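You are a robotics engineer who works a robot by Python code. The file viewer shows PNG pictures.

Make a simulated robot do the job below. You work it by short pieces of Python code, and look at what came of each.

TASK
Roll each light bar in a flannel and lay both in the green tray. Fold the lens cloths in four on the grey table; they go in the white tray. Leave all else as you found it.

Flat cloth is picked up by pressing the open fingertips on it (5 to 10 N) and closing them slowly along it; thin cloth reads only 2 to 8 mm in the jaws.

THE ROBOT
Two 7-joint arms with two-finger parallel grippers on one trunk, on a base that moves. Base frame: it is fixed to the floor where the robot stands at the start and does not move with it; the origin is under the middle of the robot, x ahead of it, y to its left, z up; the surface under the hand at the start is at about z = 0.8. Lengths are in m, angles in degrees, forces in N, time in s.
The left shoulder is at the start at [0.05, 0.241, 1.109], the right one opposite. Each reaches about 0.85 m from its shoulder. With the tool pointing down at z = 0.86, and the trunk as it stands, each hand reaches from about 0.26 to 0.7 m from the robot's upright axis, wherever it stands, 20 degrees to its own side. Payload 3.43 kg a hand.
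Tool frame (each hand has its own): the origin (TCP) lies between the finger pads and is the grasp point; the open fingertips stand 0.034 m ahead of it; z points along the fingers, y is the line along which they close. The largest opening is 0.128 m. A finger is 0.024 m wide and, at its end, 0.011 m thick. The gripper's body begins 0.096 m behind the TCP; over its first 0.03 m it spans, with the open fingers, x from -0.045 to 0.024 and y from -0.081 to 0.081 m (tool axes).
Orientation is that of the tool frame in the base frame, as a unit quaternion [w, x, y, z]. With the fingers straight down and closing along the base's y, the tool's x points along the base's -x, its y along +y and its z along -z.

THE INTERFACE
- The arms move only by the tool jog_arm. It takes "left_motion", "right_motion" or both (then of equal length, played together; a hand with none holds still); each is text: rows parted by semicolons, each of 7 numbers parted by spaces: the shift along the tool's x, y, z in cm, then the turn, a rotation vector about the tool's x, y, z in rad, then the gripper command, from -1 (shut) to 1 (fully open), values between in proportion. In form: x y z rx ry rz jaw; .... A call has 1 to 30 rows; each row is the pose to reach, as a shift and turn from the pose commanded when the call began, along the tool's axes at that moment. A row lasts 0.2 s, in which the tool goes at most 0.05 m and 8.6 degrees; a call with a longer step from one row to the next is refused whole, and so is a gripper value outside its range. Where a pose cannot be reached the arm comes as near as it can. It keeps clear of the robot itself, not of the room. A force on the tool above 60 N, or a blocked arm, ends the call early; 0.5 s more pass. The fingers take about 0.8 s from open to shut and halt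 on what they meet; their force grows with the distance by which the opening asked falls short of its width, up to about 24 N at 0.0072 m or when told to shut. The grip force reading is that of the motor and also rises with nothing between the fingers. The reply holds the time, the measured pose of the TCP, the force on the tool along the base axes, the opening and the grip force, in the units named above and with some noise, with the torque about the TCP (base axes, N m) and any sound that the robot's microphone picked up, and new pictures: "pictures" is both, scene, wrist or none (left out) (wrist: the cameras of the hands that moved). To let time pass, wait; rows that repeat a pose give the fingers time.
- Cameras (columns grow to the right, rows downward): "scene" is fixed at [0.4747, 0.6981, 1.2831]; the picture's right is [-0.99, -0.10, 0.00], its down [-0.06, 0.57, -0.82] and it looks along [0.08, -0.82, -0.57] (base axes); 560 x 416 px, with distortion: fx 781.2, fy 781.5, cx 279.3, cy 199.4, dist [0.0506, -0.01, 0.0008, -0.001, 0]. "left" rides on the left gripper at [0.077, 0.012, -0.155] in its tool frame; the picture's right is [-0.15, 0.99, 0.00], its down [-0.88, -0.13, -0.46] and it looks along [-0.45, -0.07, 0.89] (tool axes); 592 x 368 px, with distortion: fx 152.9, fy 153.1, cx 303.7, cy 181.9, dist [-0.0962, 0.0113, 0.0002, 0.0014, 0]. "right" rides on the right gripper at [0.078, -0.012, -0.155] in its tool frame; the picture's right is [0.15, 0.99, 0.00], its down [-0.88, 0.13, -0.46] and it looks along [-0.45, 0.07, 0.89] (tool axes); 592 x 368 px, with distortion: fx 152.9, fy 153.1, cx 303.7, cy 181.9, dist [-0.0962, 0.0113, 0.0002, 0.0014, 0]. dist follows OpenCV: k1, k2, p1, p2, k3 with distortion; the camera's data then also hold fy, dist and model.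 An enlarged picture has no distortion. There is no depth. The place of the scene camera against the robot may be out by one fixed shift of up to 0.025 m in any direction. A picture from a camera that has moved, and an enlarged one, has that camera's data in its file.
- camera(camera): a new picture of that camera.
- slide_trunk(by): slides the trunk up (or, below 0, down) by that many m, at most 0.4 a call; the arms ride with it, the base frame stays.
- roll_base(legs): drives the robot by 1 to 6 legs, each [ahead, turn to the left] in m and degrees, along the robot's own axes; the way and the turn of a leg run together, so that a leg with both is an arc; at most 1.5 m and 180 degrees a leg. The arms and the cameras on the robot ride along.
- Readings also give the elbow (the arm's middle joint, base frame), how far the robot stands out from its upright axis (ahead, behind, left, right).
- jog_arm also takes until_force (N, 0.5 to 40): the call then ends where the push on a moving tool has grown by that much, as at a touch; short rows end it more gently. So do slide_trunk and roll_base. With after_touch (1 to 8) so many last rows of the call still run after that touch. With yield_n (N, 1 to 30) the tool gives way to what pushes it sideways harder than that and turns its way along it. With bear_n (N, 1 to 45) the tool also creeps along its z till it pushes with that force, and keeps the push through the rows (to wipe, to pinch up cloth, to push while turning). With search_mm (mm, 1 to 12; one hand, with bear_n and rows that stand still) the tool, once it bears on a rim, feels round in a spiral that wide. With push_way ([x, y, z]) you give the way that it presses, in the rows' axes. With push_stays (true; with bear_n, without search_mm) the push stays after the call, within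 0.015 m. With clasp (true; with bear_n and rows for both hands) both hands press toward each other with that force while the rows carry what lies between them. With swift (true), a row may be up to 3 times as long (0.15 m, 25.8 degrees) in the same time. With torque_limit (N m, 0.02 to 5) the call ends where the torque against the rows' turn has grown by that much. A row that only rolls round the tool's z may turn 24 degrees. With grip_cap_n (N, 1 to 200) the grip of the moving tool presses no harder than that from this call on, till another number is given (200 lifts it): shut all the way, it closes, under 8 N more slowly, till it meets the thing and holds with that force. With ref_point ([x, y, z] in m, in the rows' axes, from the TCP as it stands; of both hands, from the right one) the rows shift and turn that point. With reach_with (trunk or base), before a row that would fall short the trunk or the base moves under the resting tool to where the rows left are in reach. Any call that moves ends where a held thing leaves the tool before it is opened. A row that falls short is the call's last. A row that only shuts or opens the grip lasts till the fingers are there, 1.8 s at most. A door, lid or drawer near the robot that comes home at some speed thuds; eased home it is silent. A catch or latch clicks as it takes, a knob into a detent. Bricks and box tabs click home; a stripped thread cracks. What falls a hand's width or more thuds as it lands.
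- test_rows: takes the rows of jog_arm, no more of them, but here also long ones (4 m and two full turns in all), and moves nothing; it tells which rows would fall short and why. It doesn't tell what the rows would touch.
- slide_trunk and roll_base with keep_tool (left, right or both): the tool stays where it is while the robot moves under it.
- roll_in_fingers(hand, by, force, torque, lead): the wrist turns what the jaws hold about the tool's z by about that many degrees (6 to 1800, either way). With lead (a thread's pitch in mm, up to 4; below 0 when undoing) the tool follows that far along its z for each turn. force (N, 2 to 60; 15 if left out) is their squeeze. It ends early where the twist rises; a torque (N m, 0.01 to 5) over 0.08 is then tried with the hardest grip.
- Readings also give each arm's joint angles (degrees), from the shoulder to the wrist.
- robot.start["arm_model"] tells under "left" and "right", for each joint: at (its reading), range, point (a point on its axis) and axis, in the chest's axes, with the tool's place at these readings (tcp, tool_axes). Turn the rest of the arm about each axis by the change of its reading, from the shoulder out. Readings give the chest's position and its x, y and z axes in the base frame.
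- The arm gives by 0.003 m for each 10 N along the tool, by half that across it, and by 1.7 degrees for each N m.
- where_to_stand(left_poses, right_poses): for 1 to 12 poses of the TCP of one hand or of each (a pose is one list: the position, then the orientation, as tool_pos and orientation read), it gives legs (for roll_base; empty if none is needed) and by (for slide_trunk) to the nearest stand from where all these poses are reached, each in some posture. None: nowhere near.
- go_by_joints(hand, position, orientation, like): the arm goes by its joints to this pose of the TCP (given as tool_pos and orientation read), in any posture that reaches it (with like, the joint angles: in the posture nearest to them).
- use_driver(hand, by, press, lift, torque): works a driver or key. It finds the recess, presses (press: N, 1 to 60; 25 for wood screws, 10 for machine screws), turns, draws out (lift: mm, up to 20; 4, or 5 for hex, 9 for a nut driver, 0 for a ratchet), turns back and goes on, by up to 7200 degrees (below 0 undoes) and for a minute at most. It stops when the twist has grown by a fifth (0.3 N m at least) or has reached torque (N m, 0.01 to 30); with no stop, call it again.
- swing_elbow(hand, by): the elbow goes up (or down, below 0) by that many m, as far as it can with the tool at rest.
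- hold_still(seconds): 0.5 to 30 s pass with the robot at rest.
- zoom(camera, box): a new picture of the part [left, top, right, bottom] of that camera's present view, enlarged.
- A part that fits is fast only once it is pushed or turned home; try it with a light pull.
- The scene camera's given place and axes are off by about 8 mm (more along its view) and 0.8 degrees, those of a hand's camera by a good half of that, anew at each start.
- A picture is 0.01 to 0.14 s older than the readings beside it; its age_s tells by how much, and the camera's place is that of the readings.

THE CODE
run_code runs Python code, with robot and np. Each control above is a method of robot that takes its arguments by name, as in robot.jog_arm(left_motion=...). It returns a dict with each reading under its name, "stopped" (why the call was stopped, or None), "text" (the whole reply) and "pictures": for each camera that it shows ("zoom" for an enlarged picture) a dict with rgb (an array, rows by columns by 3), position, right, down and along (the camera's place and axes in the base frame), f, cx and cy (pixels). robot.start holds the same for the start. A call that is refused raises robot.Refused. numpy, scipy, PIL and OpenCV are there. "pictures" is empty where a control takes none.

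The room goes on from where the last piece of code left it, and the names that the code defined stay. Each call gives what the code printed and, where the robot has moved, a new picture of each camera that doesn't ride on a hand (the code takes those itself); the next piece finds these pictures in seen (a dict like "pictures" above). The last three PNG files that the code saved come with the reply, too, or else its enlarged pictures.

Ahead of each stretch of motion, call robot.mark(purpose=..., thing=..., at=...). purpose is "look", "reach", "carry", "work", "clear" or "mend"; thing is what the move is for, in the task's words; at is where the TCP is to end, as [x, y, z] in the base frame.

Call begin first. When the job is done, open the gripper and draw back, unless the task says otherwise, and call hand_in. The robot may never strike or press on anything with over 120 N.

Request:
begin()

```text
The code runs in /workdir/runs/start0.
clock: 0.0
left_tool_pos: [0.3649, 0.245, 0.9907]
left_orientation: [-0.002, 0.002, 1.0, -0.001]
left_force: [0.0, 0.0, 0.0]
left_wrist_torque: [0.0, 0.0, 0.0]
left_width: 0.128
left_grasp_force: 0.0
left_joint angles: [-26.6, 133.9, 37.3, 120.6, 125.3, -73.4, 49.3]
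left_elbow: [0.165, 0.456, 1.302]
right_tool_pos: [0.4339, -0.0748, 0.9743]
right_orientation: [0.0, 0.0, 1.0, 0.0]
right_force: [0.0, 0.0, 0.0]
right_wrist_torque: [0.0, 0.0, 0.0]
right_width: 0.128
right_grasp_force: 0.0
right_joint angles: [101.8, 25.2, -86.2, 98.0, -78.1, 97.1, -106.1]
right_elbow: [0.333, -0.355, 1.169]
trunk travel left (down, up): [-0.28, 0.121]
robot x, y, heading: [-0.0006, -0.0034, -0.3]
stands out: [0.48, 0.28, 0.53, 0.41]
chest position: [0.0, -0.0, 1.1089]
chest axes: [[1.0, 0.0, 0.0], [0.0, 1.0, 0.0], [0.0, 0.0, 1.0]]
at 0 s; pictures: scene
```

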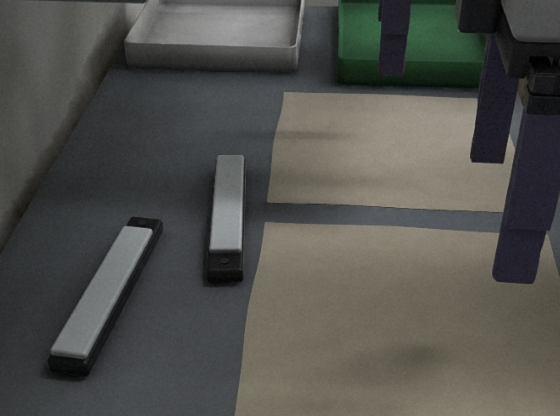

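```python
import numpy as np, cv2
from PIL import Image
print(robot.start.keys())
print(robot.start['text'])
print(robot.start['arm_model'])
P={}
for c in ['scene','left','right']:
    r=robot.camera(camera=c)
    p=r['pictures'][c]; P[c]=p
    print(c,{k:v for k,v in p.items() if k!='rgb'})
    Image.fromarray(p['rgb']).resize((p['rgb'].shape[1]*2,p['rgb'].shape[0]*2),Image.LANCZOS).save(f'{c}.png')
```

```text
dict_keys(['stopped', 'text', 'clock', 'left_tool_pos', 'left_orientation', 'left_force', 'left_wrist_torque', 'left_width', 'left_grasp_force', 'left_joint angles', 'left_elbow', 'right_tool_pos', 'right_orientation', 'right_force', 'right_wrist_torque', 'right_width', 'right_grasp_force', 'right_joint angles', 'right_elbow', 'trunk travel left (down, up)', 'robot x, y, heading', 'stands out', 'chest position', 'chest axes', 'pictures', 'arm_model'])
clock: 0.0
left_tool_pos: [0.3649, 0.245, 0.9907]
left_orientation: [-0.002, 0.002, 1.0, -0.001]
left_force: [0.0, 0.0, 0.0]
left_wrist_torque: [0.0, 0.0, 0.0]
left_width: 0.128
left_grasp_force: 0.0
left_joint angles: [-26.6, 133.9, 37.3, 120.6, 125.3, -73.4, 49.3]
left_elbow: [0.165, 0.456, 1.302]
right_tool_pos: [0.4339, -0.0748, 0.9743]
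right_orientation: [0.0, 0.0, 1.0, 0.0]
right_force: [0.0, 0.0, 0.0]
right_wrist_torque: [0.0, 0.0, 0.0]
right_width: 0.128
right_grasp_force: 0.0
right_joint angles: [101.8, 25.2, -86.2, 98.0, -78.1, 97.1, -106.1]
right_elbow: [0.333, -0.355, 1.169]
trunk travel left (down, up): [-0.28, 0.121]
robot x, y, heading: [-0.0006, -0.0034, -0.3]
stands out: [0.48, 0.28, 0.53, 0.41]
chest position: [0.0, -0.0, 1.1089]
chest axes: [[1.0, 0.0, 0.0], [0.0, 1.0, 0.0], [0.0, 0.0, 1.0]]
{'left': {'at': [-26.65, 133.92, 37.32, 120.62, 125.33, -73.35, 49.27], 'range': [[-66.0, 170.0], [-23.0, 147.0], [-147.0, 147.0], [2.0, 144.0], [-164.0, 164.0], [-115.0, 115.0], [-172.0, 172.0]], 'point': [[0.05, 0.1768, 0.0], [0.05, 0.2412, 0.0], [0.0789, 0.3081, 0.0577], [0.1646, 0.456, 0.1929], [0.2389, 0.3942, 0.1763], [0.3657, 0.2455, 0.1178], [0.3655, 0.2454, 0.0628]], 'axis': [[0.0, -1.0, 0.0], [0.8938, 0.0, -0.4485], [-0.3111, -0.7203, -0.62], [0.2849, 0.5517, -0.7839], [-0.6217, 0.7288, 0.2869], [-0.76, -0.6499, 0.004], [0.0033, 0.0023, 1.0]], 'slides': [False, False, False, False, False, False, False], 'tcp': [0.3649, 0.245, -0.1182], 'tool_axes': [[-1.0, 0.0033, 0.0033], [0.0033, 1.0, -0.0023], [-0.0033, -0.0023, -1.0]]}, 'right': {'at': [101.76, 25.16, -86.24, 97.96, -78.13, 97.13, -106.1], 'range': [[-66.0, 170.0], [-23.0, 147.0], [-147.0, 147.0], [2.0, 144.0], [-164.0, 164.0], [-115.0, 115.0], [-172.0, 172.0]], 'point': [[0.05, -0.1767, 0.0], [0.05, -0.2411, 0.0], [0.1324, -0.2807, 0.0172], [0.3327, -0.3549, 0.0602], [0.3778, -0.2693, 0.0762], [0.434, -0.0748, 0.1014], [0.434, -0.0748, 0.0464]], 'axis': [[0.0, -1.0, 0.0], [0.2039, 0.0, -0.979], [0.8861, -0.4251, 0.1845], [-0.2307, -0.0594, 0.9712], [0.2753, 0.9534, 0.1237], [-0.9608, 0.2774, 0.0004], [-0.0005, -0.0003, -1.0]], 'slides':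 [False, False, False, False, False, False, False], 'tcp': [0.4339, -0.0748, -0.1346], 'tool_axes': [[-1.0, 0.0, 0.0005], [0.0, 1.0, -0.0003], [-0.0005, -0.0003, -1.0]]}}
scene {'position': array([0.4747, 0.6981, 1.2831]), 'right': array([-0.9948, -0.1023,  0.    ]), 'down': array([-0.0582,  0.5657, -0.8226]), 'along': array([ 0.0841, -0.8182, -0.5687]), 'f': 781.2, 'cx': 279.3, 'cy': 199.4, 'fy': 781.5, 'dist': array([ 0.0506, -0.01  ,  0.0008, -0.001 ,  0.    ]), 'model': 'radial', 'age_s': 0.112}
left {'position': array([0.2881, 0.2571, 1.146 ]), 'right': array([ 0.1494,  0.9887, -0.0022]), 'down': array([ 0.8814, -0.1322,  0.4535]), 'along': array([ 0.4481, -0.0697, -0.8913]), 'f': 152.9, 'cx': 303.7, 'cy': 181.9, 'fy': 153.1, 'dist': array([-0.0962,  0.0113,  0.0002,  0.0014,  0.    ]), 'model': 'radial', 'age_s': 0.027}
right {'position': array([ 0.3564, -0.0864,  1.129 ]), 'right': array([-0.1466,  0.9892,  0.    ]), 'down': array([0.8804, 0.1306, 0.4559]), 'along': array([ 0.4509,  0.0669, -0.8901]), 'f': 152.9, 'cx': 303.7, 'cy': 181.9, 'fy': 153.1, 'dist': array([-0.0962,  0.0113,  0.0002,  0.0014,  0.    ]), 'model': 'radial', 'age_s': 0.037}
at 0 s; pictures: scene.png, left.png, right.png
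```

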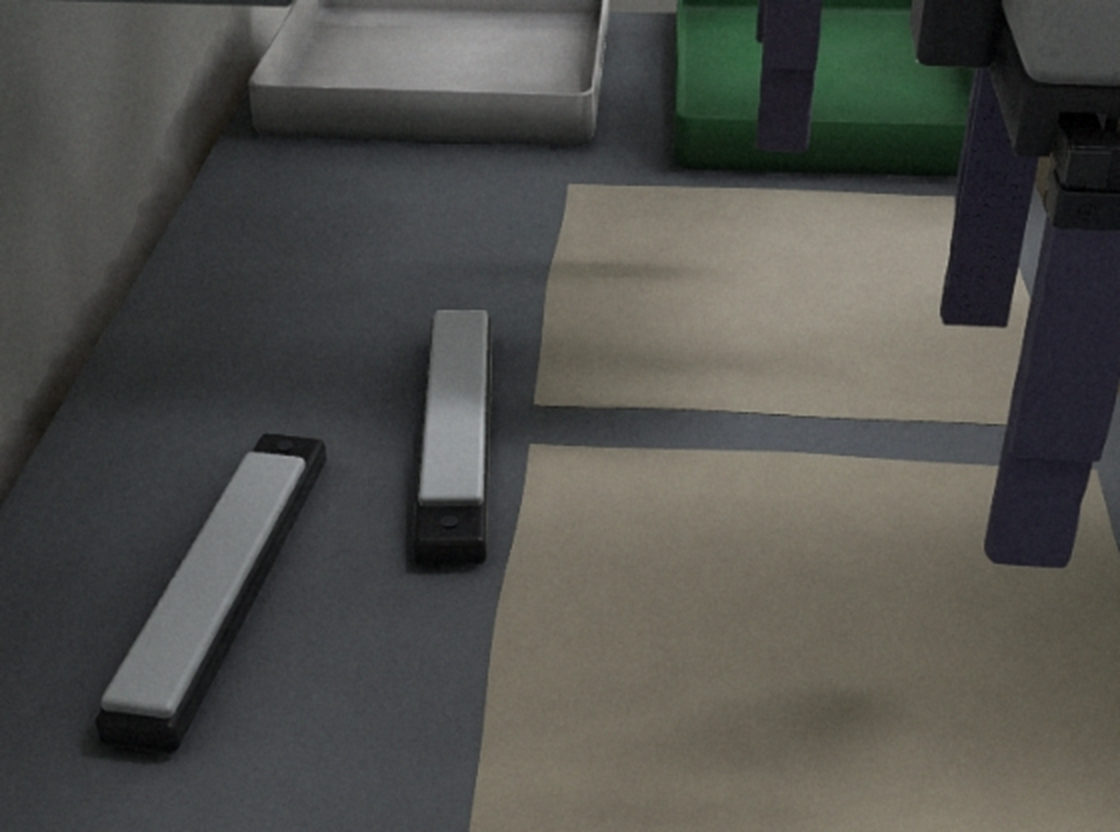

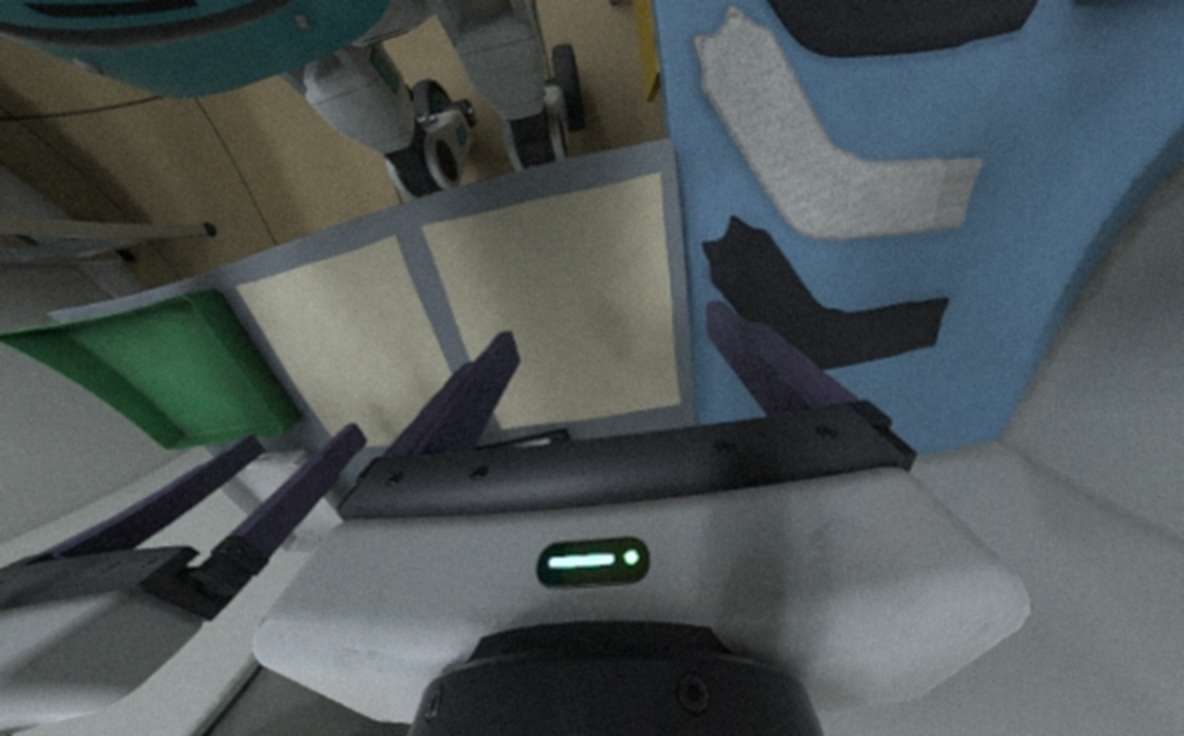

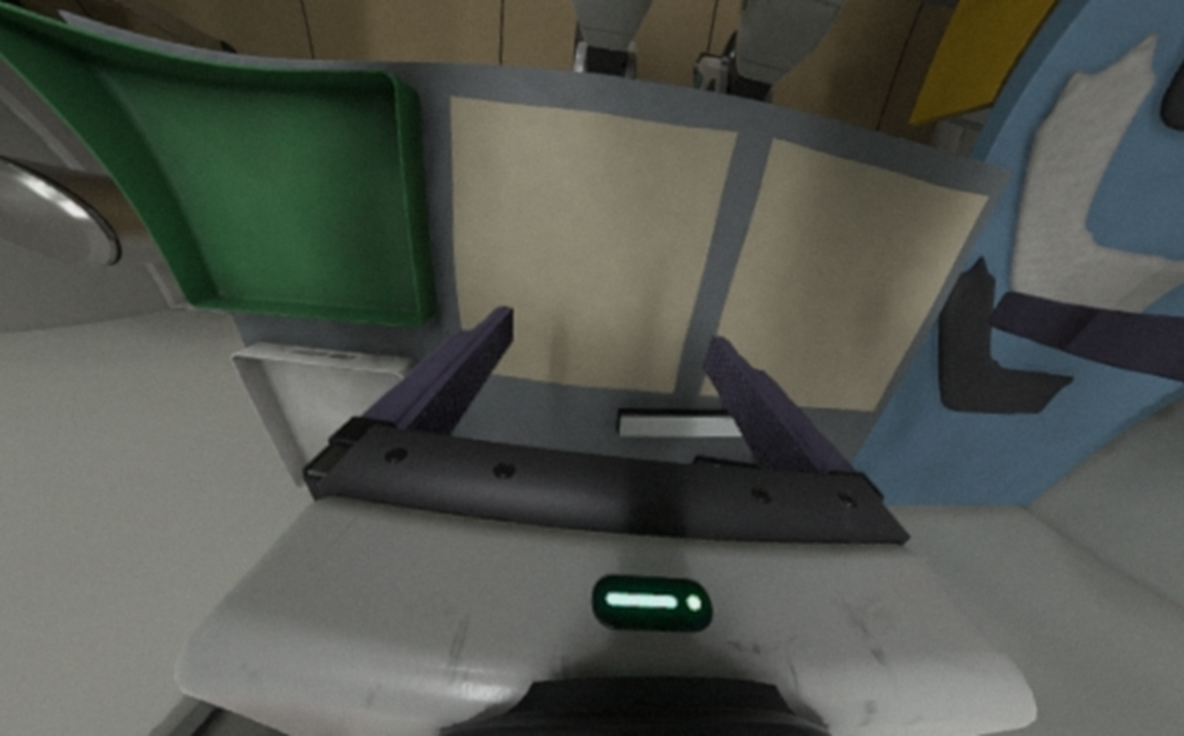

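```python
from scipy.spatial.transform import Rotation as Rot
def proj(p,X):
    X=np.asarray(X,float); d=X-p['position']
    x=d@p['right']; y=d@p['down']; z=d@p['along']
    zz=np.where(z>1e-3,z,np.nan)
    x=x/zz; y=y/zz
    k=p.get('dist',None)
    if k is not None:
        k1,k2,p1,p2,k3=k; r2=x*x+y*y; f=1+k1*r2+k2*r2**2+k3*r2**3
        x,y=x*f+2*p1*x*y+p2*(r2+2*x*x), y*f+p1*(r2+2*y*y)+2*p2*x*y
    return np.stack([p['f']*x+p['cx'],p.get('fy',p['f'])*y+p['cy']],-1)
def ray(p,u,v):
    x=(u-p['cx'])/p['f']; y=(v-p['cy'])/p.get('fy',p['f'])
    k=p.get('dist',None)
    if k is not None:
        from scipy.optimize import fsolve
        k1,k2,p1,p2,k3=k
        def F(a):
            X,Y=a; r2=X*X+Y*Y; f=1+k1*r2+k2*r2**2+k3*r2**3
            return [X*f+2*p1*X*Y+p2*(r2+2*X*X)-x, Y*f+p1*(r2+2*Y*Y)+2*p2*X*Y-y]
        x,y=fsolve(F,[x,y])
    d=p['along']+x*p['right']+y*p['down']
    return d/np.linalg.norm(d)
def hit(p,u,v,z=0.8):
    d=ray(p,u,v); return p['position']+d*(z-p['position'][2])/d[2]
def tri(obs):
    A=np.zeros((3,3));b=np.zeros(3)
    for p,u,v in obs:
        d=ray(p,u,v);M=np.eye(3)-np.outer(d,d);A+=M;b+=M@p['position']
    X=np.linalg.solve(A,b)
    return X,[np.round(proj(p,X)-[u,v],1) for p,u,v in obs]
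def ortho(p,xr,yr,z=0.8,res=0.001,name=None,grid=0.05,gain=1.0):
    # top-down: up = +x, left = +y
    xs=np.arange(xr[1],xr[0],-res); ys=np.arange(yr[1],yr[0],-res)
    X,Y=np.meshgrid(xs,ys,indexing='ij')
    uv=proj(p,np.stack([X,Y,np.full_like(X,z)],-1))
    uv=np.nan_to_num(uv,nan=-10).astype(np.float32)
    im=cv2.remap(p['rgb'],uv[...,0],uv[...,1],cv2.INTER_CUBIC)
    im=np.clip(im.astype(float)*gain,0,255).astype(np.uint8)
    if grid:
        ov=im.copy()
        for gx in np.arange(np.ceil(xr[0]/grid)*grid,xr[1],grid):
            r=int(round((xr[1]-gx)/res)); cv2.line(ov,(0,r),(im.shape[1],r),(255,255,0),1)
            cv2.putText(im,f'{gx:.2f}',(2,r-2),cv2.FONT_HERSHEY_SIMPLEX,0.4,(255,60,60),1); cv2.putText(ov,f'{gx:.2f}',(2,r-2),cv2.FONT_HERSHEY_SIMPLEX,0.4,(255,60,60),1)
        for gy in np.arange(np.ceil(yr[0]/grid)*grid,yr[1],grid):
            c=int(round((yr[1]-gy)/res)); cv2.line(ov,(c,0),(c,im.shape[0]),(255,255,0),1)
            cv2.putText(im,f'{gy:.2f}',(c+2,12),cv2.FONT_HERSHEY_SIMPLEX,0.4,(255,60,60),1); cv2.putText(ov,f'{gy:.2f}',(c+2,12),cv2.FONT_HERSHEY_SIMPLEX,0.4,(255,60,60),1)
        im=cv2.addWeighted(im,0.75,ov,0.25,0)
    if name: Image.fromarray(im).save(name)
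    return im
P0=dict(P)
ortho(P['scene'],(0.1,0.9),(-0.7,0.5),name='a.png',gain=1.4)
ortho(P['left'],(-0.3,0.9),(-0.5,1.1),res=0.0013,name='b.png',gain=1.3,grid=0.1)
ortho(P['right'],(0.0,0.9),(-0.7,0.6),name='c.png',gain=1.3);
```

```text
at 0 s; pictures: a.png, b.png, c.png
```

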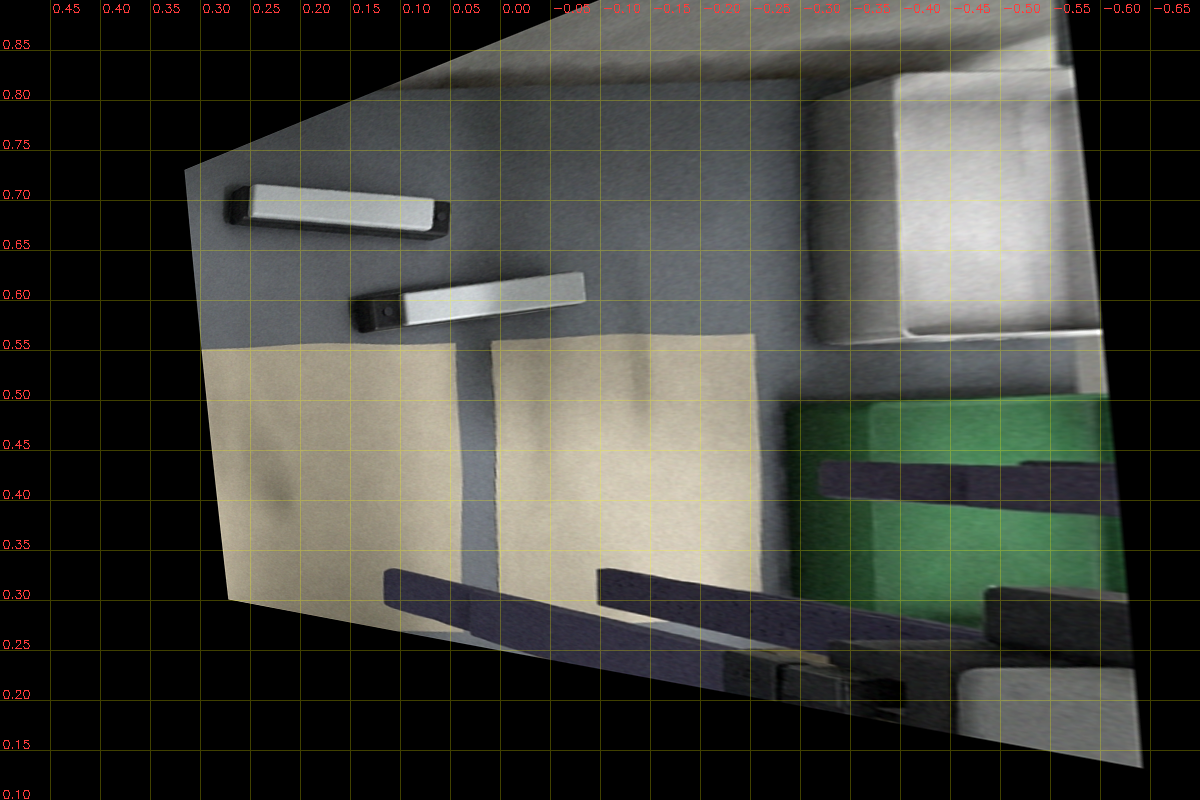

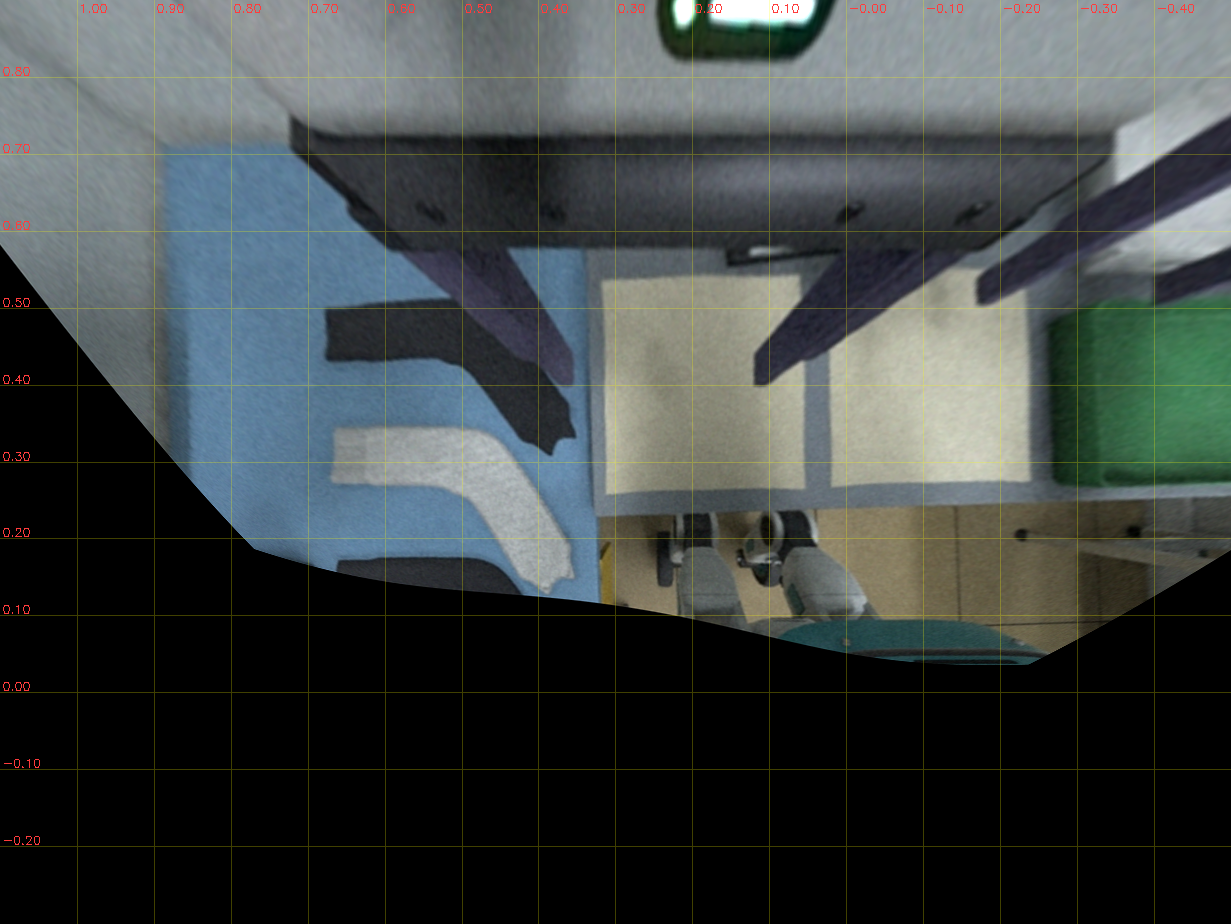

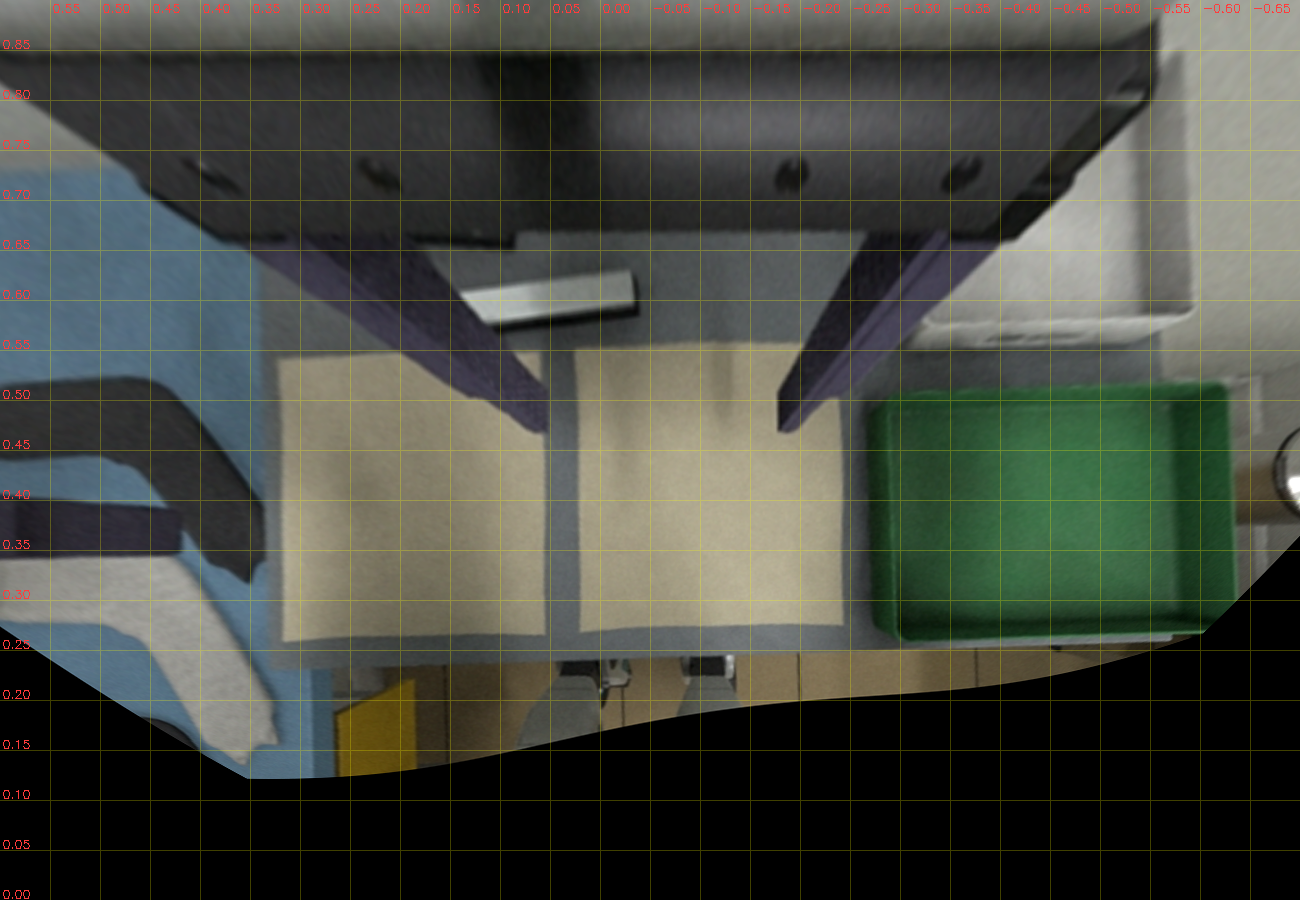

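```python
def zoom(c,box,name=None,gain=1.0):
    r=robot.zoom(camera=c,box=box); p=r['pictures']['zoom']
    if name:
        im=np.clip(p['rgb'].astype(float)*gain,0,255).astype(np.uint8)
        Image.fromarray(im).save(name)
    return p
z1=zoom('left',[330,0,592,170],'a.png',1.4)
z2=zoom('right',[0,0,230,260],'b.png',1.4)
z3=zoom('right',[420,0,592,200],'c.png',1.4)
print({k:v for k,v in z1.items() if k!='rgb'},z1['rgb'].shape)
```

```text
{'position': array([0.2881, 0.2571, 1.146 ]), 'right': array([ 0.1494,  0.9887, -0.0022]), 'down': array([ 0.8814, -0.1322,  0.4535]), 'along': array([ 0.4481, -0.0697, -0.8913]), 'f': 265.1, 'cx': -32.4, 'cy': 393.8, 'age_s': 0.027} (373, 592, 3)
at 0 s; pictures: a.png, b.png, c.png
```

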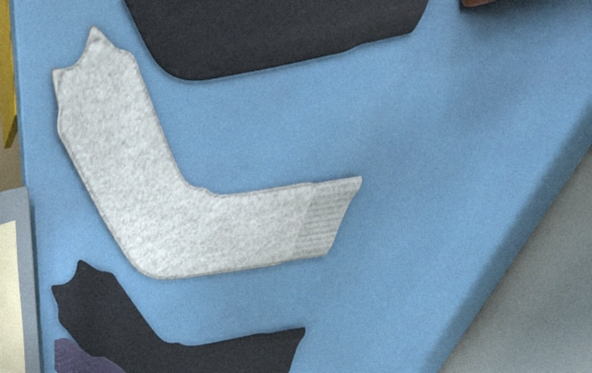

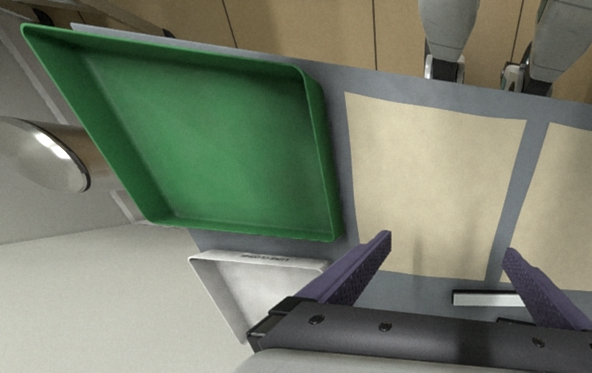

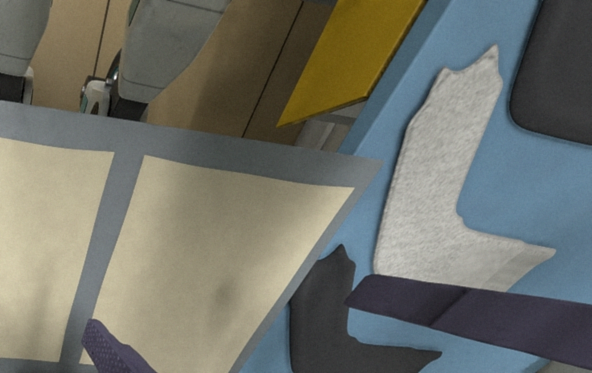

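```python
z1=zoom('right',[110,160,210,220],'a.png',1.2)
z2=zoom('left',[500,0,592,60],'b.png',1.8)
z3=zoom('left',[0,0,180,170],'c.png',1.6)
```

```text
at 0 s; pictures: a.png, b.png, c.png
```

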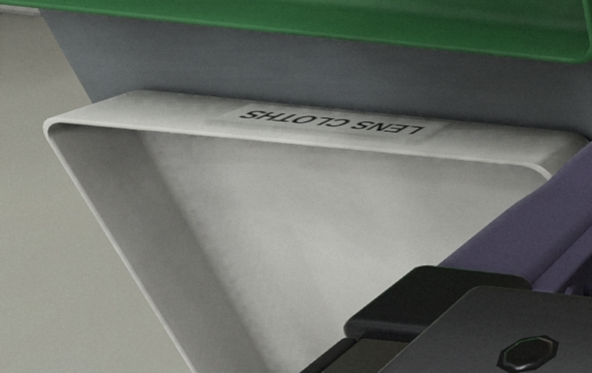

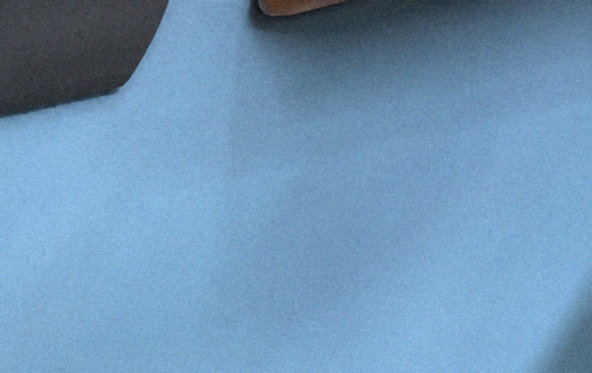

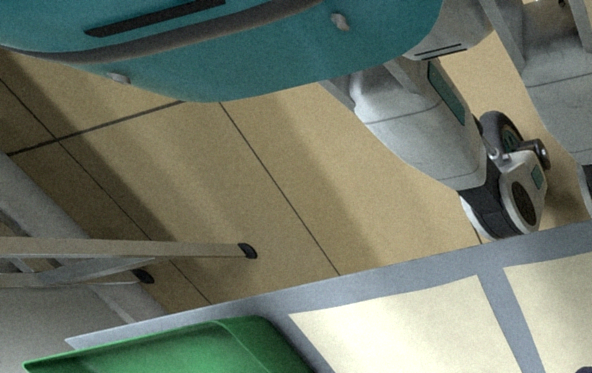

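```python
zs1=zoom('scene',[170,140,330,300],'a.png',1.8)
zs2=zoom('scene',[20,205,200,390],'b.png',1.8)
zr1=zoom('right',[290,185,390,245],'c.png',1.5)
for z in (zs1,zs2,zr1): print(z['rgb'].shape,z['f'],z['cx'],z['cy'])
```

```text
(414, 560, 3) 2021.6 355.5 153.5
(414, 560, 3) 1754.2 657.8 -12.5
(373, 592, 3) 866.8 79.4 -9.4
at 0 s; pictures: a.png, b.png, c.png
```

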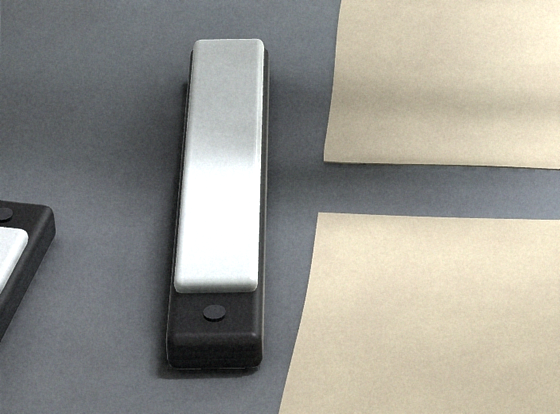

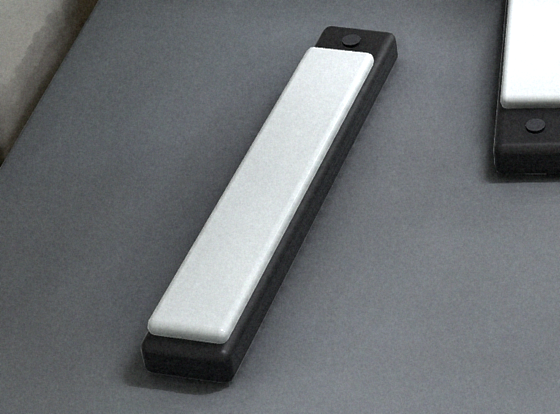

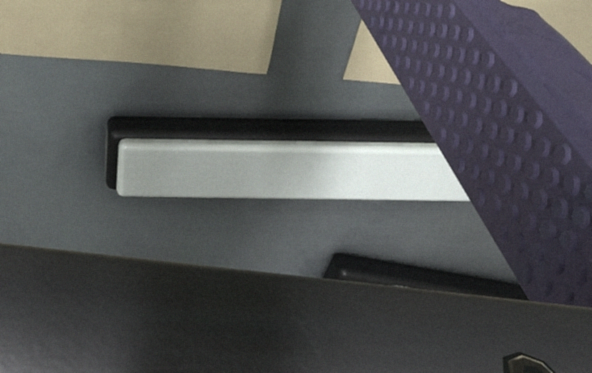

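```python
np.set_printoptions(precision=4,suppress=True)
print('scene flannel corners',hit(zs1,324,162),hit(zs1,318,212))
print('right flannel corners',hit(zr1,268,75),hit(zr1,343,80))
print(tri([(zs1,324,162),(zr1,268,75)]),tri([(zs1,318,212),(zr1,343,80)]))
for nm,uv in dict(botL=(167,367),botR=(263,367)).items(): print(nm,hit(zs1,*uv))
for z in (0.812,0.816,0.82,0.824):
    print(z,'black top',hit(zs1,168,336,z),hit(zs1,263,336,z),'white',hit(zs1,175,282,z),hit(zs1,258,282,z),hit(zs1,193,39,z),hit(zs1,263,39,z))
print('bar2 bottom',hit(zs2,142,370),hit(zs2,230,384),hit(zs2,398,55))
for z in (0.812,0.816,0.82,0.824):
    print(z,hit(zs2,142,346,z),hit(zs2,230,358,z),hit(zs2,395,33,z),hit(zs2,327,25,z))
print('right: bar1 bottom',hit(zr1,108,116),hit(zr1,425,121),'top white',hit(zr1,118,197,0.82),hit(zr1,468,201,0.82),hit(zr1,120,148,.82))
# flannel corners in the hand cameras (2x pictures)
def h2(p,u,v,z=0.8): return hit(p,(u+.5)/2-.5,(v+.5)/2-.5,z)
print('R cam',[h2(P0['right'],*uv) for uv in [(451,96),(737,132),(673,393),(772,139),(988,196),(873,411)]])
print('L cam',[h2(P0['left'],*uv) for uv in [(237,286),(396,236),(421,227),(660,172),(681,403),(503,429)]])
```

```text
scene flannel corners [0.5586 0.0106 0.8   ] [0.5569 0.0459 0.8   ]
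right flannel corners [0.5528 0.0283 0.8   ] [0.5504 0.0624 0.8   ]
(array([0.5531, 0.0254, 0.8078]), [array([9.1, 5.9]), array([-3.2,  9.3])]) (array([0.5514, 0.0591, 0.8071]), [array([10. ,  6.1]), array([-3.4,  9.7])])
botL [0.6005 0.1462 0.8   ]
botR [0.5657 0.1426 0.8   ]
0.812 black top [0.6001 0.143  0.812 ] [0.5658 0.1394 0.812 ] white [0.6031 0.1116 0.812 ] [0.5721 0.1084 0.812 ] [ 0.6257 -0.0617  0.812 ] [ 0.5946 -0.0648  0.812 ]
0.816 black top [0.599  0.1477 0.816 ] [0.565  0.1442 0.816 ] white [0.602  0.1166 0.816 ] [0.5713 0.1134 0.816 ] [ 0.6244 -0.0552  0.816 ] [ 0.5936 -0.0584  0.816 ]
0.82 black top [0.5979 0.1524 0.82  ] [0.5643 0.1489 0.82  ] white [0.6009 0.1216 0.82  ] [0.5704 0.1184 0.82  ] [ 0.6231 -0.0488  0.82  ] [ 0.5926 -0.0519  0.82  ]
0.824 black top [0.5969 0.1571 0.824 ] [0.5635 0.1537 0.824 ] white [0.5998 0.1265 0.824 ] [0.5696 0.1234 0.824 ] [ 0.6219 -0.0423  0.824 ] [ 0.5916 -0.0454  0.824 ]
bar2 bottom [0.7097 0.2688 0.8   ] [0.6754 0.2721 0.8   ] [0.6591 0.0694 0.8   ]
0.812 [0.7079 0.2681 0.812 ] [0.6742 0.2706 0.812 ] [0.6596 0.0688 0.812 ] [0.692  0.0659 0.812 ]
0.816 [0.7059 0.2718 0.816 ] [0.6725 0.2742 0.816 ] [0.6581 0.0741 0.816 ] [0.6902 0.0712 0.816 ]
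0.82 [0.7039 0.2754 0.82  ] [0.6708 0.2778 0.82  ] [0.6565 0.0795 0.82  ] [0.6883 0.0766 0.82  ]
0.824 [0.7019 0.2791 0.824 ] [0.6691 0.2815 0.824 ] [0.6549 0.0848 0.824 ] [0.6865 0.082  0.824 ]
right: bar1 bottom [ 0.5853 -0.0391  0.8   ] [0.5666 0.1062 0.8   ] top white [ 0.615  -0.0302  0.82  ] [0.5938 0.1285 0.82  ] [ 0.5875 -0.034   0.82  ]
R cam [array([ 0.2754, -0.2419,  0.8   ]), array([0.2684, 0.0203, 0.8   ]), array([0.5515, 0.0265, 0.8   ]), array([0.2671, 0.0549, 0.8   ]), array([0.2587, 0.3167, 0.8   ]), array([0.5416, 0.323 , 0.8   ])]
L cam [array([ 0.2755, -0.2356,  0.8   ]), array([0.2691, 0.0208, 0.8   ]), array([0.2663, 0.0537, 0.8   ]), array([0.2581, 0.313 , 0.8   ]), array([0.5354, 0.3198, 0.8   ]), array([0.5435, 0.0637, 0.8   ])]
at 0 s; pictures: none, as the robot has not moved
```

```python
from scipy.spatial.transform import Slerp
S=dict(robot.start)
def upd(r):
    for k,v in r.items():
        if k not in('pictures',): S[k]=v
    return r
def q2R(q): return Rot.from_quat([q[1],q[2],q[3],q[0]])
def R2q(R):
    q=R.as_quat(); return [float(q[3]),float(q[0]),float(q[1]),float(q[2])]
def pose(h): return np.array(S[h+'_tool_pos'],float),q2R(S[h+'_orientation'])
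DOWN=q2R([0,0,1,0])
def ori(yaw=0,tx=0,ty=0):
    """yaw about base z from the start attitude; then fingers leaned toward +x by tx, toward +y by ty (deg)"""
    return Rot.from_euler('x',ty,degrees=True)*Rot.from_euler('y',-tx,degrees=True)*Rot.from_euler('z',yaw,degrees=True)*DOWN
def jaw(w): return float(np.clip(w/0.064-1,-1,1))
TIP=0.034
def tcp_from_tip(tip,R): return np.asarray(tip,float)-TIP*R.apply([0,0,1])
def tip(h):
    p,R=pose(h); return p+TIP*R.apply([0,0,1])
JAW={'left':1.0,'right':1.0}
def rows_text(h,poses):
    p0,R0=pose(h); out=[]
    for p,R,j in poses:
        d=R0.inv().apply(np.asarray(p)-p0)*100; rv=(R0.inv()*R).as_rotvec()
        out.append(' '.join(f'{v:.4f}' for v in [*d,*rv,j]))
    return '; '.join(out)
def test(h,p,R):
    r=robot.test_rows(**{h+'_motion':rows_text(h,[(p,R,1)])}); return r['text']
for h,p,R in [('left',[0.678,0.186,0.836],ori(-94)),('right',[0.59,0.065,0.836],ori(97)),
              ('left',[0.29,-0.02,0.834],ori(-90)),('right',[0.29,-0.195,0.834],ori(90)),
              ('left',[0.28,0.27,0.834],ori(-90)),('right',[0.28,0.10,0.834],ori(90)),
              ('left',[0.53,-0.02,0.834],ori(-90)),('right',[0.53,0.10,0.834],ori(90)),
              ('left',[0.38,0.42,1.06],ori(-90)),('right',[0.40,-0.42,0.84],ori(90)),('right',[0.66,-0.42,0.84],ori(0))]:
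    print(h,p,test(h,p,R))
```

```text
left [0.678, 0.186, 0.836] left hand would fall short: row 1 (row 1: joint 1, 2 at its end (1 is at the shoulder); short by 0.166 m and 44.0 degrees; no clear posture reaches the last pose from here; it does with the base 0.1 m ahead and 0.0 to the left; it does with the tool turned by [20.0, -23.0, 0.0] degrees about the base axes; with reach_with the robot looks for a place from which the rows are in reach)
right [0.59, 0.065, 0.836] right hand would fall short: row 1 (row 1: joint 7 at its end (1 is at the shoulder); short by 0.112 m and 43.0 degrees; no clear posture reaches the last pose from here; it does with the base 0.1 m ahead and 0.0 to the left; it does with the tool turned by [2.0, -15.0, 0.0] degrees about the base axes; with reach_with the robot looks for a place from which the rows are in reach)
left [0.29, -0.02, 0.834] left hand would fall short: row 1 (row 1: joint 1, 2 at its end (1 is at the shoulder); short by 0.146 m and 41.0 degrees; another posture of the arm reaches the last pose; with reach_with the robot looks for a place from which the rows are in reach)
right [0.29, -0.195, 0.834] right hand would fall short: row 1 (row 1: joint 7 at its end (1 is at the shoulder); short by 0.027 m and 12.0 degrees; another posture of the arm reaches the last pose; with reach_with the robot looks for a place from which the rows are in reach)
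left [0.28, 0.27, 0.834] every row is in reach
right [0.28, 0.1, 0.834] every row is in reach
left [0.53, -0.02, 0.834] left hand would fall short: row 1 (row 1: joint 1, 2 at its end (1 is at the shoulder); short by 0.2 m and 51.0 degrees; another posture of the arm reaches the last pose; with reach_with the robot looks for a place from which the rows are in reach)
right [0.53, 0.1, 0.834] right hand would fall short: row 1 (row 1: joint 7 at its end (1 is at the shoulder); short by 0.083 m and 31.0 degrees; another posture of the arm reaches the last pose; with reach_with the robot looks for a place from which the rows are in reach)
left [0.38, 0.42, 1.06] every row is in reach
right [0.4, -0.42, 0.84] right hand would fall short: row 1 (row 1: joint 7 at its end (1 is at the shoulder); short by 0.169 m and 43.0 degrees; another posture of the arm reaches the last pose; with reach_with the robot looks for a place from which the rows are in reach)
right [0.66, -0.42, 0.84] right hand would fall short: row 1 (row 1: joint 7 at its end (1 is at the shoulder); short by 0.067 m and 0.0 degrees; no clear posture reaches the last pose from here; it does with the base 0.1 m ahead and 0.0 to the left; it does with the tool turned by [0.0, -30.0, 0.0] degrees about the base axes; with reach_with the robot looks for a place from which the rows are in reach)
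at 0 s; pictures: scene
```

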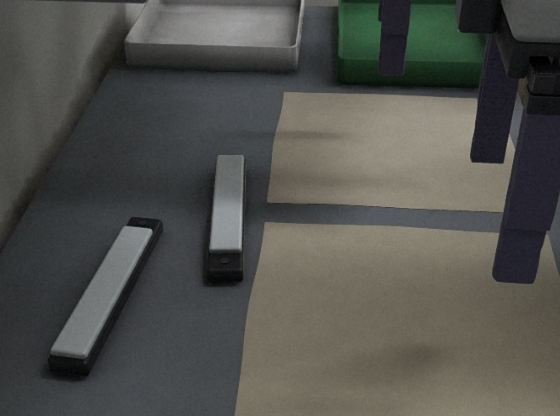

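```python
from scipy.optimize import least_squares
AM=robot.start['arm_model']
def _rot(a,t):
    K=np.array([[0,-a[2],a[1]],[a[2],0,-a[0]],[-a[1],a[0],0]]); return np.eye(3)+np.sin(t)*K+(1-np.cos(t))*K@K
MD={h:dict(at=np.array(AM[h]['at']),rg=np.array(AM[h]['range']),pt=np.array(AM[h]['point']),ax=np.array([np.array(a)/np.linalg.norm(a) for a in AM[h]['axis']]),tcp=np.array(AM[h]['tcp']),R=np.array(AM[h]['tool_axes']).T) for h in AM if h in('left','right')}
def fk(h,q,full=False):
    m=MD[h]; R=np.eye(3); t=np.zeros(3); pts=[];axs=[]
    for i in range(7):
        pts.append(R@m['pt'][i]+t); axs.append(R@m['ax'][i])
        Ri=_rot(m['ax'][i],np.radians(q[i]-m['at'][i])); ti=m['pt'][i]-Ri@m['pt'][i]
        t=R@ti+t; R=R@Ri
    p=R@m['tcp']+t
    return (p,R@m['R'],np.array(pts),np.array(axs)) if full else (p,R@m['R'])
def chest():
    return np.array(S['chest position'],float),np.array(S['chest axes'],float).T
def ik(h,p,R,q0,ch=None,iters=60):
    c,C=ch if ch is not None else chest()
    pl=C.T@(np.asarray(p)-c); Rl=C.T@R.as_matrix(); m=MD[h]; q=np.array(q0,float)
    for it in range(iters):
        x,Rx,pts,axs=fk(h,q,True)
        e=np.r_[pl-x,0.25*Rot.from_matrix(Rl@Rx.T).as_rotvec()]
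        if np.linalg.norm(e)<3e-4: return q,True
        J=np.r_[np.cross(axs,x-pts).T,0.25*axs.T]
        act=np.ones(7)
        for _ in range(2):
            Ja=J*act; dq=Ja.T@np.linalg.solve(Ja@Ja.T+1e-4*np.eye(6),e)
            bad=((q<=m['rg'][:,0]+1e-6)&(dq<0))|((q>=m['rg'][:,1]-1e-6)&(dq>0))
            if not bad.any(): break
            act[bad]=0
        dq=np.degrees(dq); s=np.abs(dq).max()
        if s>15: dq*=15/s
        q=np.clip(q+dq,m['rg'][:,0],m['rg'][:,1])
    return q,False
def margin(h,q): rg=MD[h]['rg']; return np.minimum(q-rg[:,0],rg[:,1]-q).min()
rng=np.random.default_rng(0)
def postures(h,p,R,n=40,ch=None):
    rg=MD[h]['rg']; out=[]
    for i in range(n):
        q,ok=ik(h,p,R,rng.uniform(rg[:,0],rg[:,1]),ch)
        if ok: out.append(q)
    return sorted(out,key=lambda q:-margin(h,q))
import time; t0=time.time()
np.set_printoptions(precision=3,suppress=True,linewidth=160)
for h,p,yaws in [('left',[0.45,0.2,0.834],(-90,90)),('right',[0.45,-0.1,0.834],(-90,90)),('left',[0.53,-0.02,0.834],(-90,90)),('left',[0.29,-0.02,0.834],(-90,90))]:
    for y in yaws:
        ps=postures(h,p,ori(y),24); print(h,p,y,len(ps))
        for q in ps[:5]: print('   ',np.round(q),round(margin(h,q)),fk(h,q,True)[2][3]+chest()[0])
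print(time.time()-t0)
```

```text
left [0.45, 0.2, 0.834] -90 8
    [  55.   37.  -51.  105. -114.  111.  143.] 4 [0.266 0.416 0.971]
    [-64. 144.  48. 105. 106. -61. -33.] 2 [0.289 0.411 1.211]
    [  51.   35.  -46.  105.   62. -114.  -38.] 1 [0.264 0.406 0.955]
    [-60. 147.  43. 105. -70.  57. 145.] 0 [0.289 0.399 1.229]
    [-60. 147.  43. 105. 110. -57. -35.] 0 [0.289 0.399 1.229]
left [0.45, 0.2, 0.834] 90 10
    [ 105.   42. -116.  105.   97.  -72.  149.] 23 [0.287 0.435 1.162]
    [ 72.  44. -74. 105.  78. -97. 148.] 18 [0.276 0.443 1.04 ]
    [  67.   43.  -68.  105.   75. -100.  147.] 15 [0.274 0.439 1.023]
    [ 118.   35. -135.  105.  -72.   59.  -34.] 12 [0.289 0.406 1.219]
    [ 119.   34. -136.  105.  109.  -58.  146.] 11 [0.289 0.403 1.223]
right [0.45, -0.1, 0.834] -90 7
    [  95.   28. -104.   99.  -87.   78.  -20.] 37 [ 0.332 -0.37   1.13 ]
    [ 80.  29. -85.  99. -98.  92. -20.] 23 [ 0.327 -0.374  1.063]
    [ 112.   21. -126.   99.  109.  -61.  157.] 15 [ 0.328 -0.336  1.211]
    [ 91.  29. -99.  99.  90. -82. 160.] 12 [ 0.331 -0.373  1.112]
    [ 120.   14. -137.   99.  -60.   52.  -28.] 10 [ 0.32  -0.304  1.249]
right [0.45, -0.1, 0.834] 90 10
    [ 110.   22. -123.   99.  106.  -63.  -22.] 24 [ 0.329 -0.343  1.2  ]
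    [ 74.  28. -76.  99.  77. -98. -22.] 17 [ 0.322 -0.37   1.033]
    [ 82.  29. -86.  99. -97.  91. 160.] 12 [ 0.328 -0.375  1.069]
    [ 87.  29. -93.  99. -93.  86. 160.] 12 [ 0.33  -0.375  1.093]
    [  93.   29. -100.   99.  -89.   81.  160.] 12 [ 0.332 -0.372  1.119]
left [0.53, -0.02, 0.834] -90 5
    [ 90.   1. -99.  60.  94. -83. -31.] 24 [0.36  0.226 1.107]
    [  73.   -1.  -68.   60.   64. -100.  -34.] 15 [0.348 0.216 1.027]
    [  68.   -4.  -57.   60.   53. -105.  -38.] 10 [0.339 0.202 1.003]
    [  57.  -15.  -31.   60.   20. -115.  -52.] 0 [0.307 0.149 0.96 ]
    [  57.  -15.  -31.   60.   20. -115.  -52.] 0 [0.307 0.149 0.96 ]
left [0.53, -0.02, 0.834] 90 7
    [ 86.   1. -92.  60. -92.  87. -31.] 24 [0.36  0.227 1.089]
    [ 86.   1. -92.  60. -92.  87. -31.] 24 [0.36  0.227 1.089]
    [ 84.   1. -88.  60. -96.  89. -31.] 24 [0.359 0.227 1.078]
    [  93.    0. -104.   60.  100.  -80.  149.] 23 [0.36  0.222 1.121]
    [  72.   -2.  -66.   60. -118.  101.  -35.] 14 [0.347 0.213 1.021]
left [0.29, -0.02, 0.834] -90 5
    [ 129.   -8. -128.  116.  120.  -40.    6.] 15 [0.294 0.182 1.292]
    [  72.    9.  -83.  116. -104.  101. -166.] 6 [0.345 0.271 1.016]
    [  60.    7.  -73.  116. -113.  113. -170.] 2 [0.322 0.258 0.959]
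    [ 139.  -16. -134.  116.  -40.   30.  171.] 1 [0.252 0.14  1.322]
    [ 146.  -23. -138.  116.  -19.   25.  154.] 0 [0.219 0.108 1.333]
left [0.29, -0.02, 0.834] 90 9
    [  75.    9.  -86.  116. -102.   98.   15.] 17 [0.35  0.272 1.033]
    [  71.    9.  -82.  116. -105.  102.   14.] 13 [0.344 0.27  1.012]
    [  92.    9.  -99.  116.   88.  -81. -163.] 9 [0.359 0.269 1.116]
    [  64.    8.  -77.  116. -110.  109.   12.] 6 [0.332 0.264 0.98 ]
    [  61.    7.  -74.  116. -112.  113.   11.] 2 [0.323 0.259 0.962]
3.71606707572937
at 0 s; pictures: none, as the robot has not moved
```

```python
pL=np.array([0.42,0.33,1.03]); RL=ori(-90,0,18)
q,ok=ik('left',pL,RL,[100,40,-105,100,95,-80,-30]); print(q,ok,margin('left',q))
qa=np.array(S['left_joint angles'])
for s in np.linspace(0,1,11):
    x,Rx,pts,_=fk('left',qa+(q-qa)*s,True); print(round(s,1),x+chest()[0],Rx[:,2],pts[3]+chest()[0])
for h,p,R,q0 in [('left',[0.678,0.186,0.836],ori(-94.5,t),[90,20,-95,40,90,-85,-30]) for t in (0,5,8,10,12)]+[('right',[0.59,0.065,0.836],ori(-83,t,u),[95,10,-100,40,-87,78,-20]) for t,u in ((0,0),(0,5),(0,10))]:
    print(h,ik(h,p,R,q0))
qL=q
```

```text
[ 122.469   53.477 -103.972  106.28    99.89  -110.608  -41.094] True 4.392035476631733
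0.0 [0.365 0.245 0.991] [-0.003 -0.002 -1.   ] [0.164 0.456 1.302]
0.1 [0.368 0.32  1.014] [ 0.064 -0.005 -0.998] [0.106 0.488 1.289]
0.2 [0.357 0.373 1.019] [ 0.101 -0.055 -0.993] [0.061 0.514 1.257]
0.3 [0.346 0.401 1.008] [ 0.114 -0.136 -0.984] [0.037 0.533 1.213]
0.4 [0.343 0.406 0.988] [ 0.104 -0.226 -0.969] [0.035 0.546 1.167]
0.5 [0.349 0.391 0.97 ] [ 0.069 -0.295 -0.953] [0.054 0.551 1.127]
0.6 [0.362 0.366 0.959] [ 0.015 -0.314 -0.949] [0.09  0.549 1.103]
0.7 [0.378 0.339 0.958] [-0.037 -0.262 -0.964] [0.134 0.54  1.1  ]
0.8 [0.393 0.321 0.969] [-0.064 -0.133 -0.989] [0.176 0.525 1.12 ]
0.9 [0.408 0.317 0.991] [-0.049  0.066 -0.997] [0.208 0.504 1.159]
1.0 [0.42 0.33 1.03] [-0.     0.309 -0.951] [0.221 0.479 1.212]
left (array([ 86.599,  -4.026, -93.466,   2.   ,  93.301, -85.595, -88.463]), False)
left (array([ 86.755,   0.585, -93.045,  11.741,  91.382, -81.267, -83.231]), True)
left (array([ 87.264,   9.733, -93.924,  30.614,  89.506, -77.972, -73.203]), True)
left (array([ 87.453,  12.835, -94.415,  37.108,  88.267, -75.918, -69.539]), True)
left (array([ 87.623,  15.355, -94.941,  42.431,  86.929, -73.907, -66.388]), True)
right (array([ 86.209, -23.   , -98.756,   2.   , -83.023,  86.048, -66.489]), False)
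right (array([ 86.526, -23.   , -95.635,   9.853, -82.105,  83.333, -64.491]), False)
right (array([ 86.857, -13.024, -94.549,  26.674, -80.124,  79.201, -58.291]), True)
at 0 s; pictures: none, as the robot has not moved
```

```python
pL=np.array([0.42,0.34,1.03]); RL=ori(-90,0,14)
q,ok=ik('left',pL,RL,[122,52,-106,105,100,-105,-40]); print(q,ok)
robot.mark(purpose='look',thing='lens cloths',at=pL.tolist())
r=upd(robot.go_by_joints(hand='left',position=pL.tolist(),orientation=R2q(RL),like=q.tolist())); print(r['text'])
def cam(c,name=None,s=2,gain=1.2):
    p=robot.camera(camera=c)['pictures'][c]
    if name:
        im=np.clip(p['rgb'].astype(float)*gain,0,255).astype(np.uint8)
        Image.fromarray(im).resize((im.shape[1]*s,im.shape[0]*s),Image.LANCZOS).save(name)
    return p
L1=cam('left','a.png')
```

```text
[ 124.299   56.619 -105.562  105.406  101.494 -108.305  -44.521] True
clock: 5.6
left_tool_pos: [0.4203, 0.3405, 1.03]
left_orientation: [-0.086, 0.704, 0.7, 0.085]
left_force: [-0.8, 0.0, 0.0]
left_wrist_torque: [0.05, -0.15, -0.15]
left_width: 0.128
left_grasp_force: 0.1
left_joint angles: [130.4, 55.5, -113.6, 105.3, 104.0, -104.6, -45.8]
left_elbow: [0.2, 0.486, 1.227]
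right_tool_pos: [0.4338, -0.0748, 0.9741]
right_orientation: [0.0, 0.0, 1.0, 0.0]
right_force: [0.3, -0.4, 0.7]
right_wrist_torque: [-0.02, 0.15, -0.2]
right_width: 0.128
right_grasp_force: 0.0
right_joint angles: [101.6, 25.2, -86.0, 98.0, -78.3, 97.3, -106.1]
right_elbow: [0.333, -0.355, 1.168]
trunk travel left (down, up): [-0.28, 0.121]
robot x, y, heading: [-0.0006, -0.0034, -0.3]
stands out: [0.5, 0.28, 0.56, 0.41]
chest position: [0.0, -0.0, 1.1089]
chest axes: [[1.0, 0.0, 0.0], [0.0, 1.0, -0.0001], [0.0, 0.0001, 1.0]]
at 6 s; pictures: scene, a.png
```

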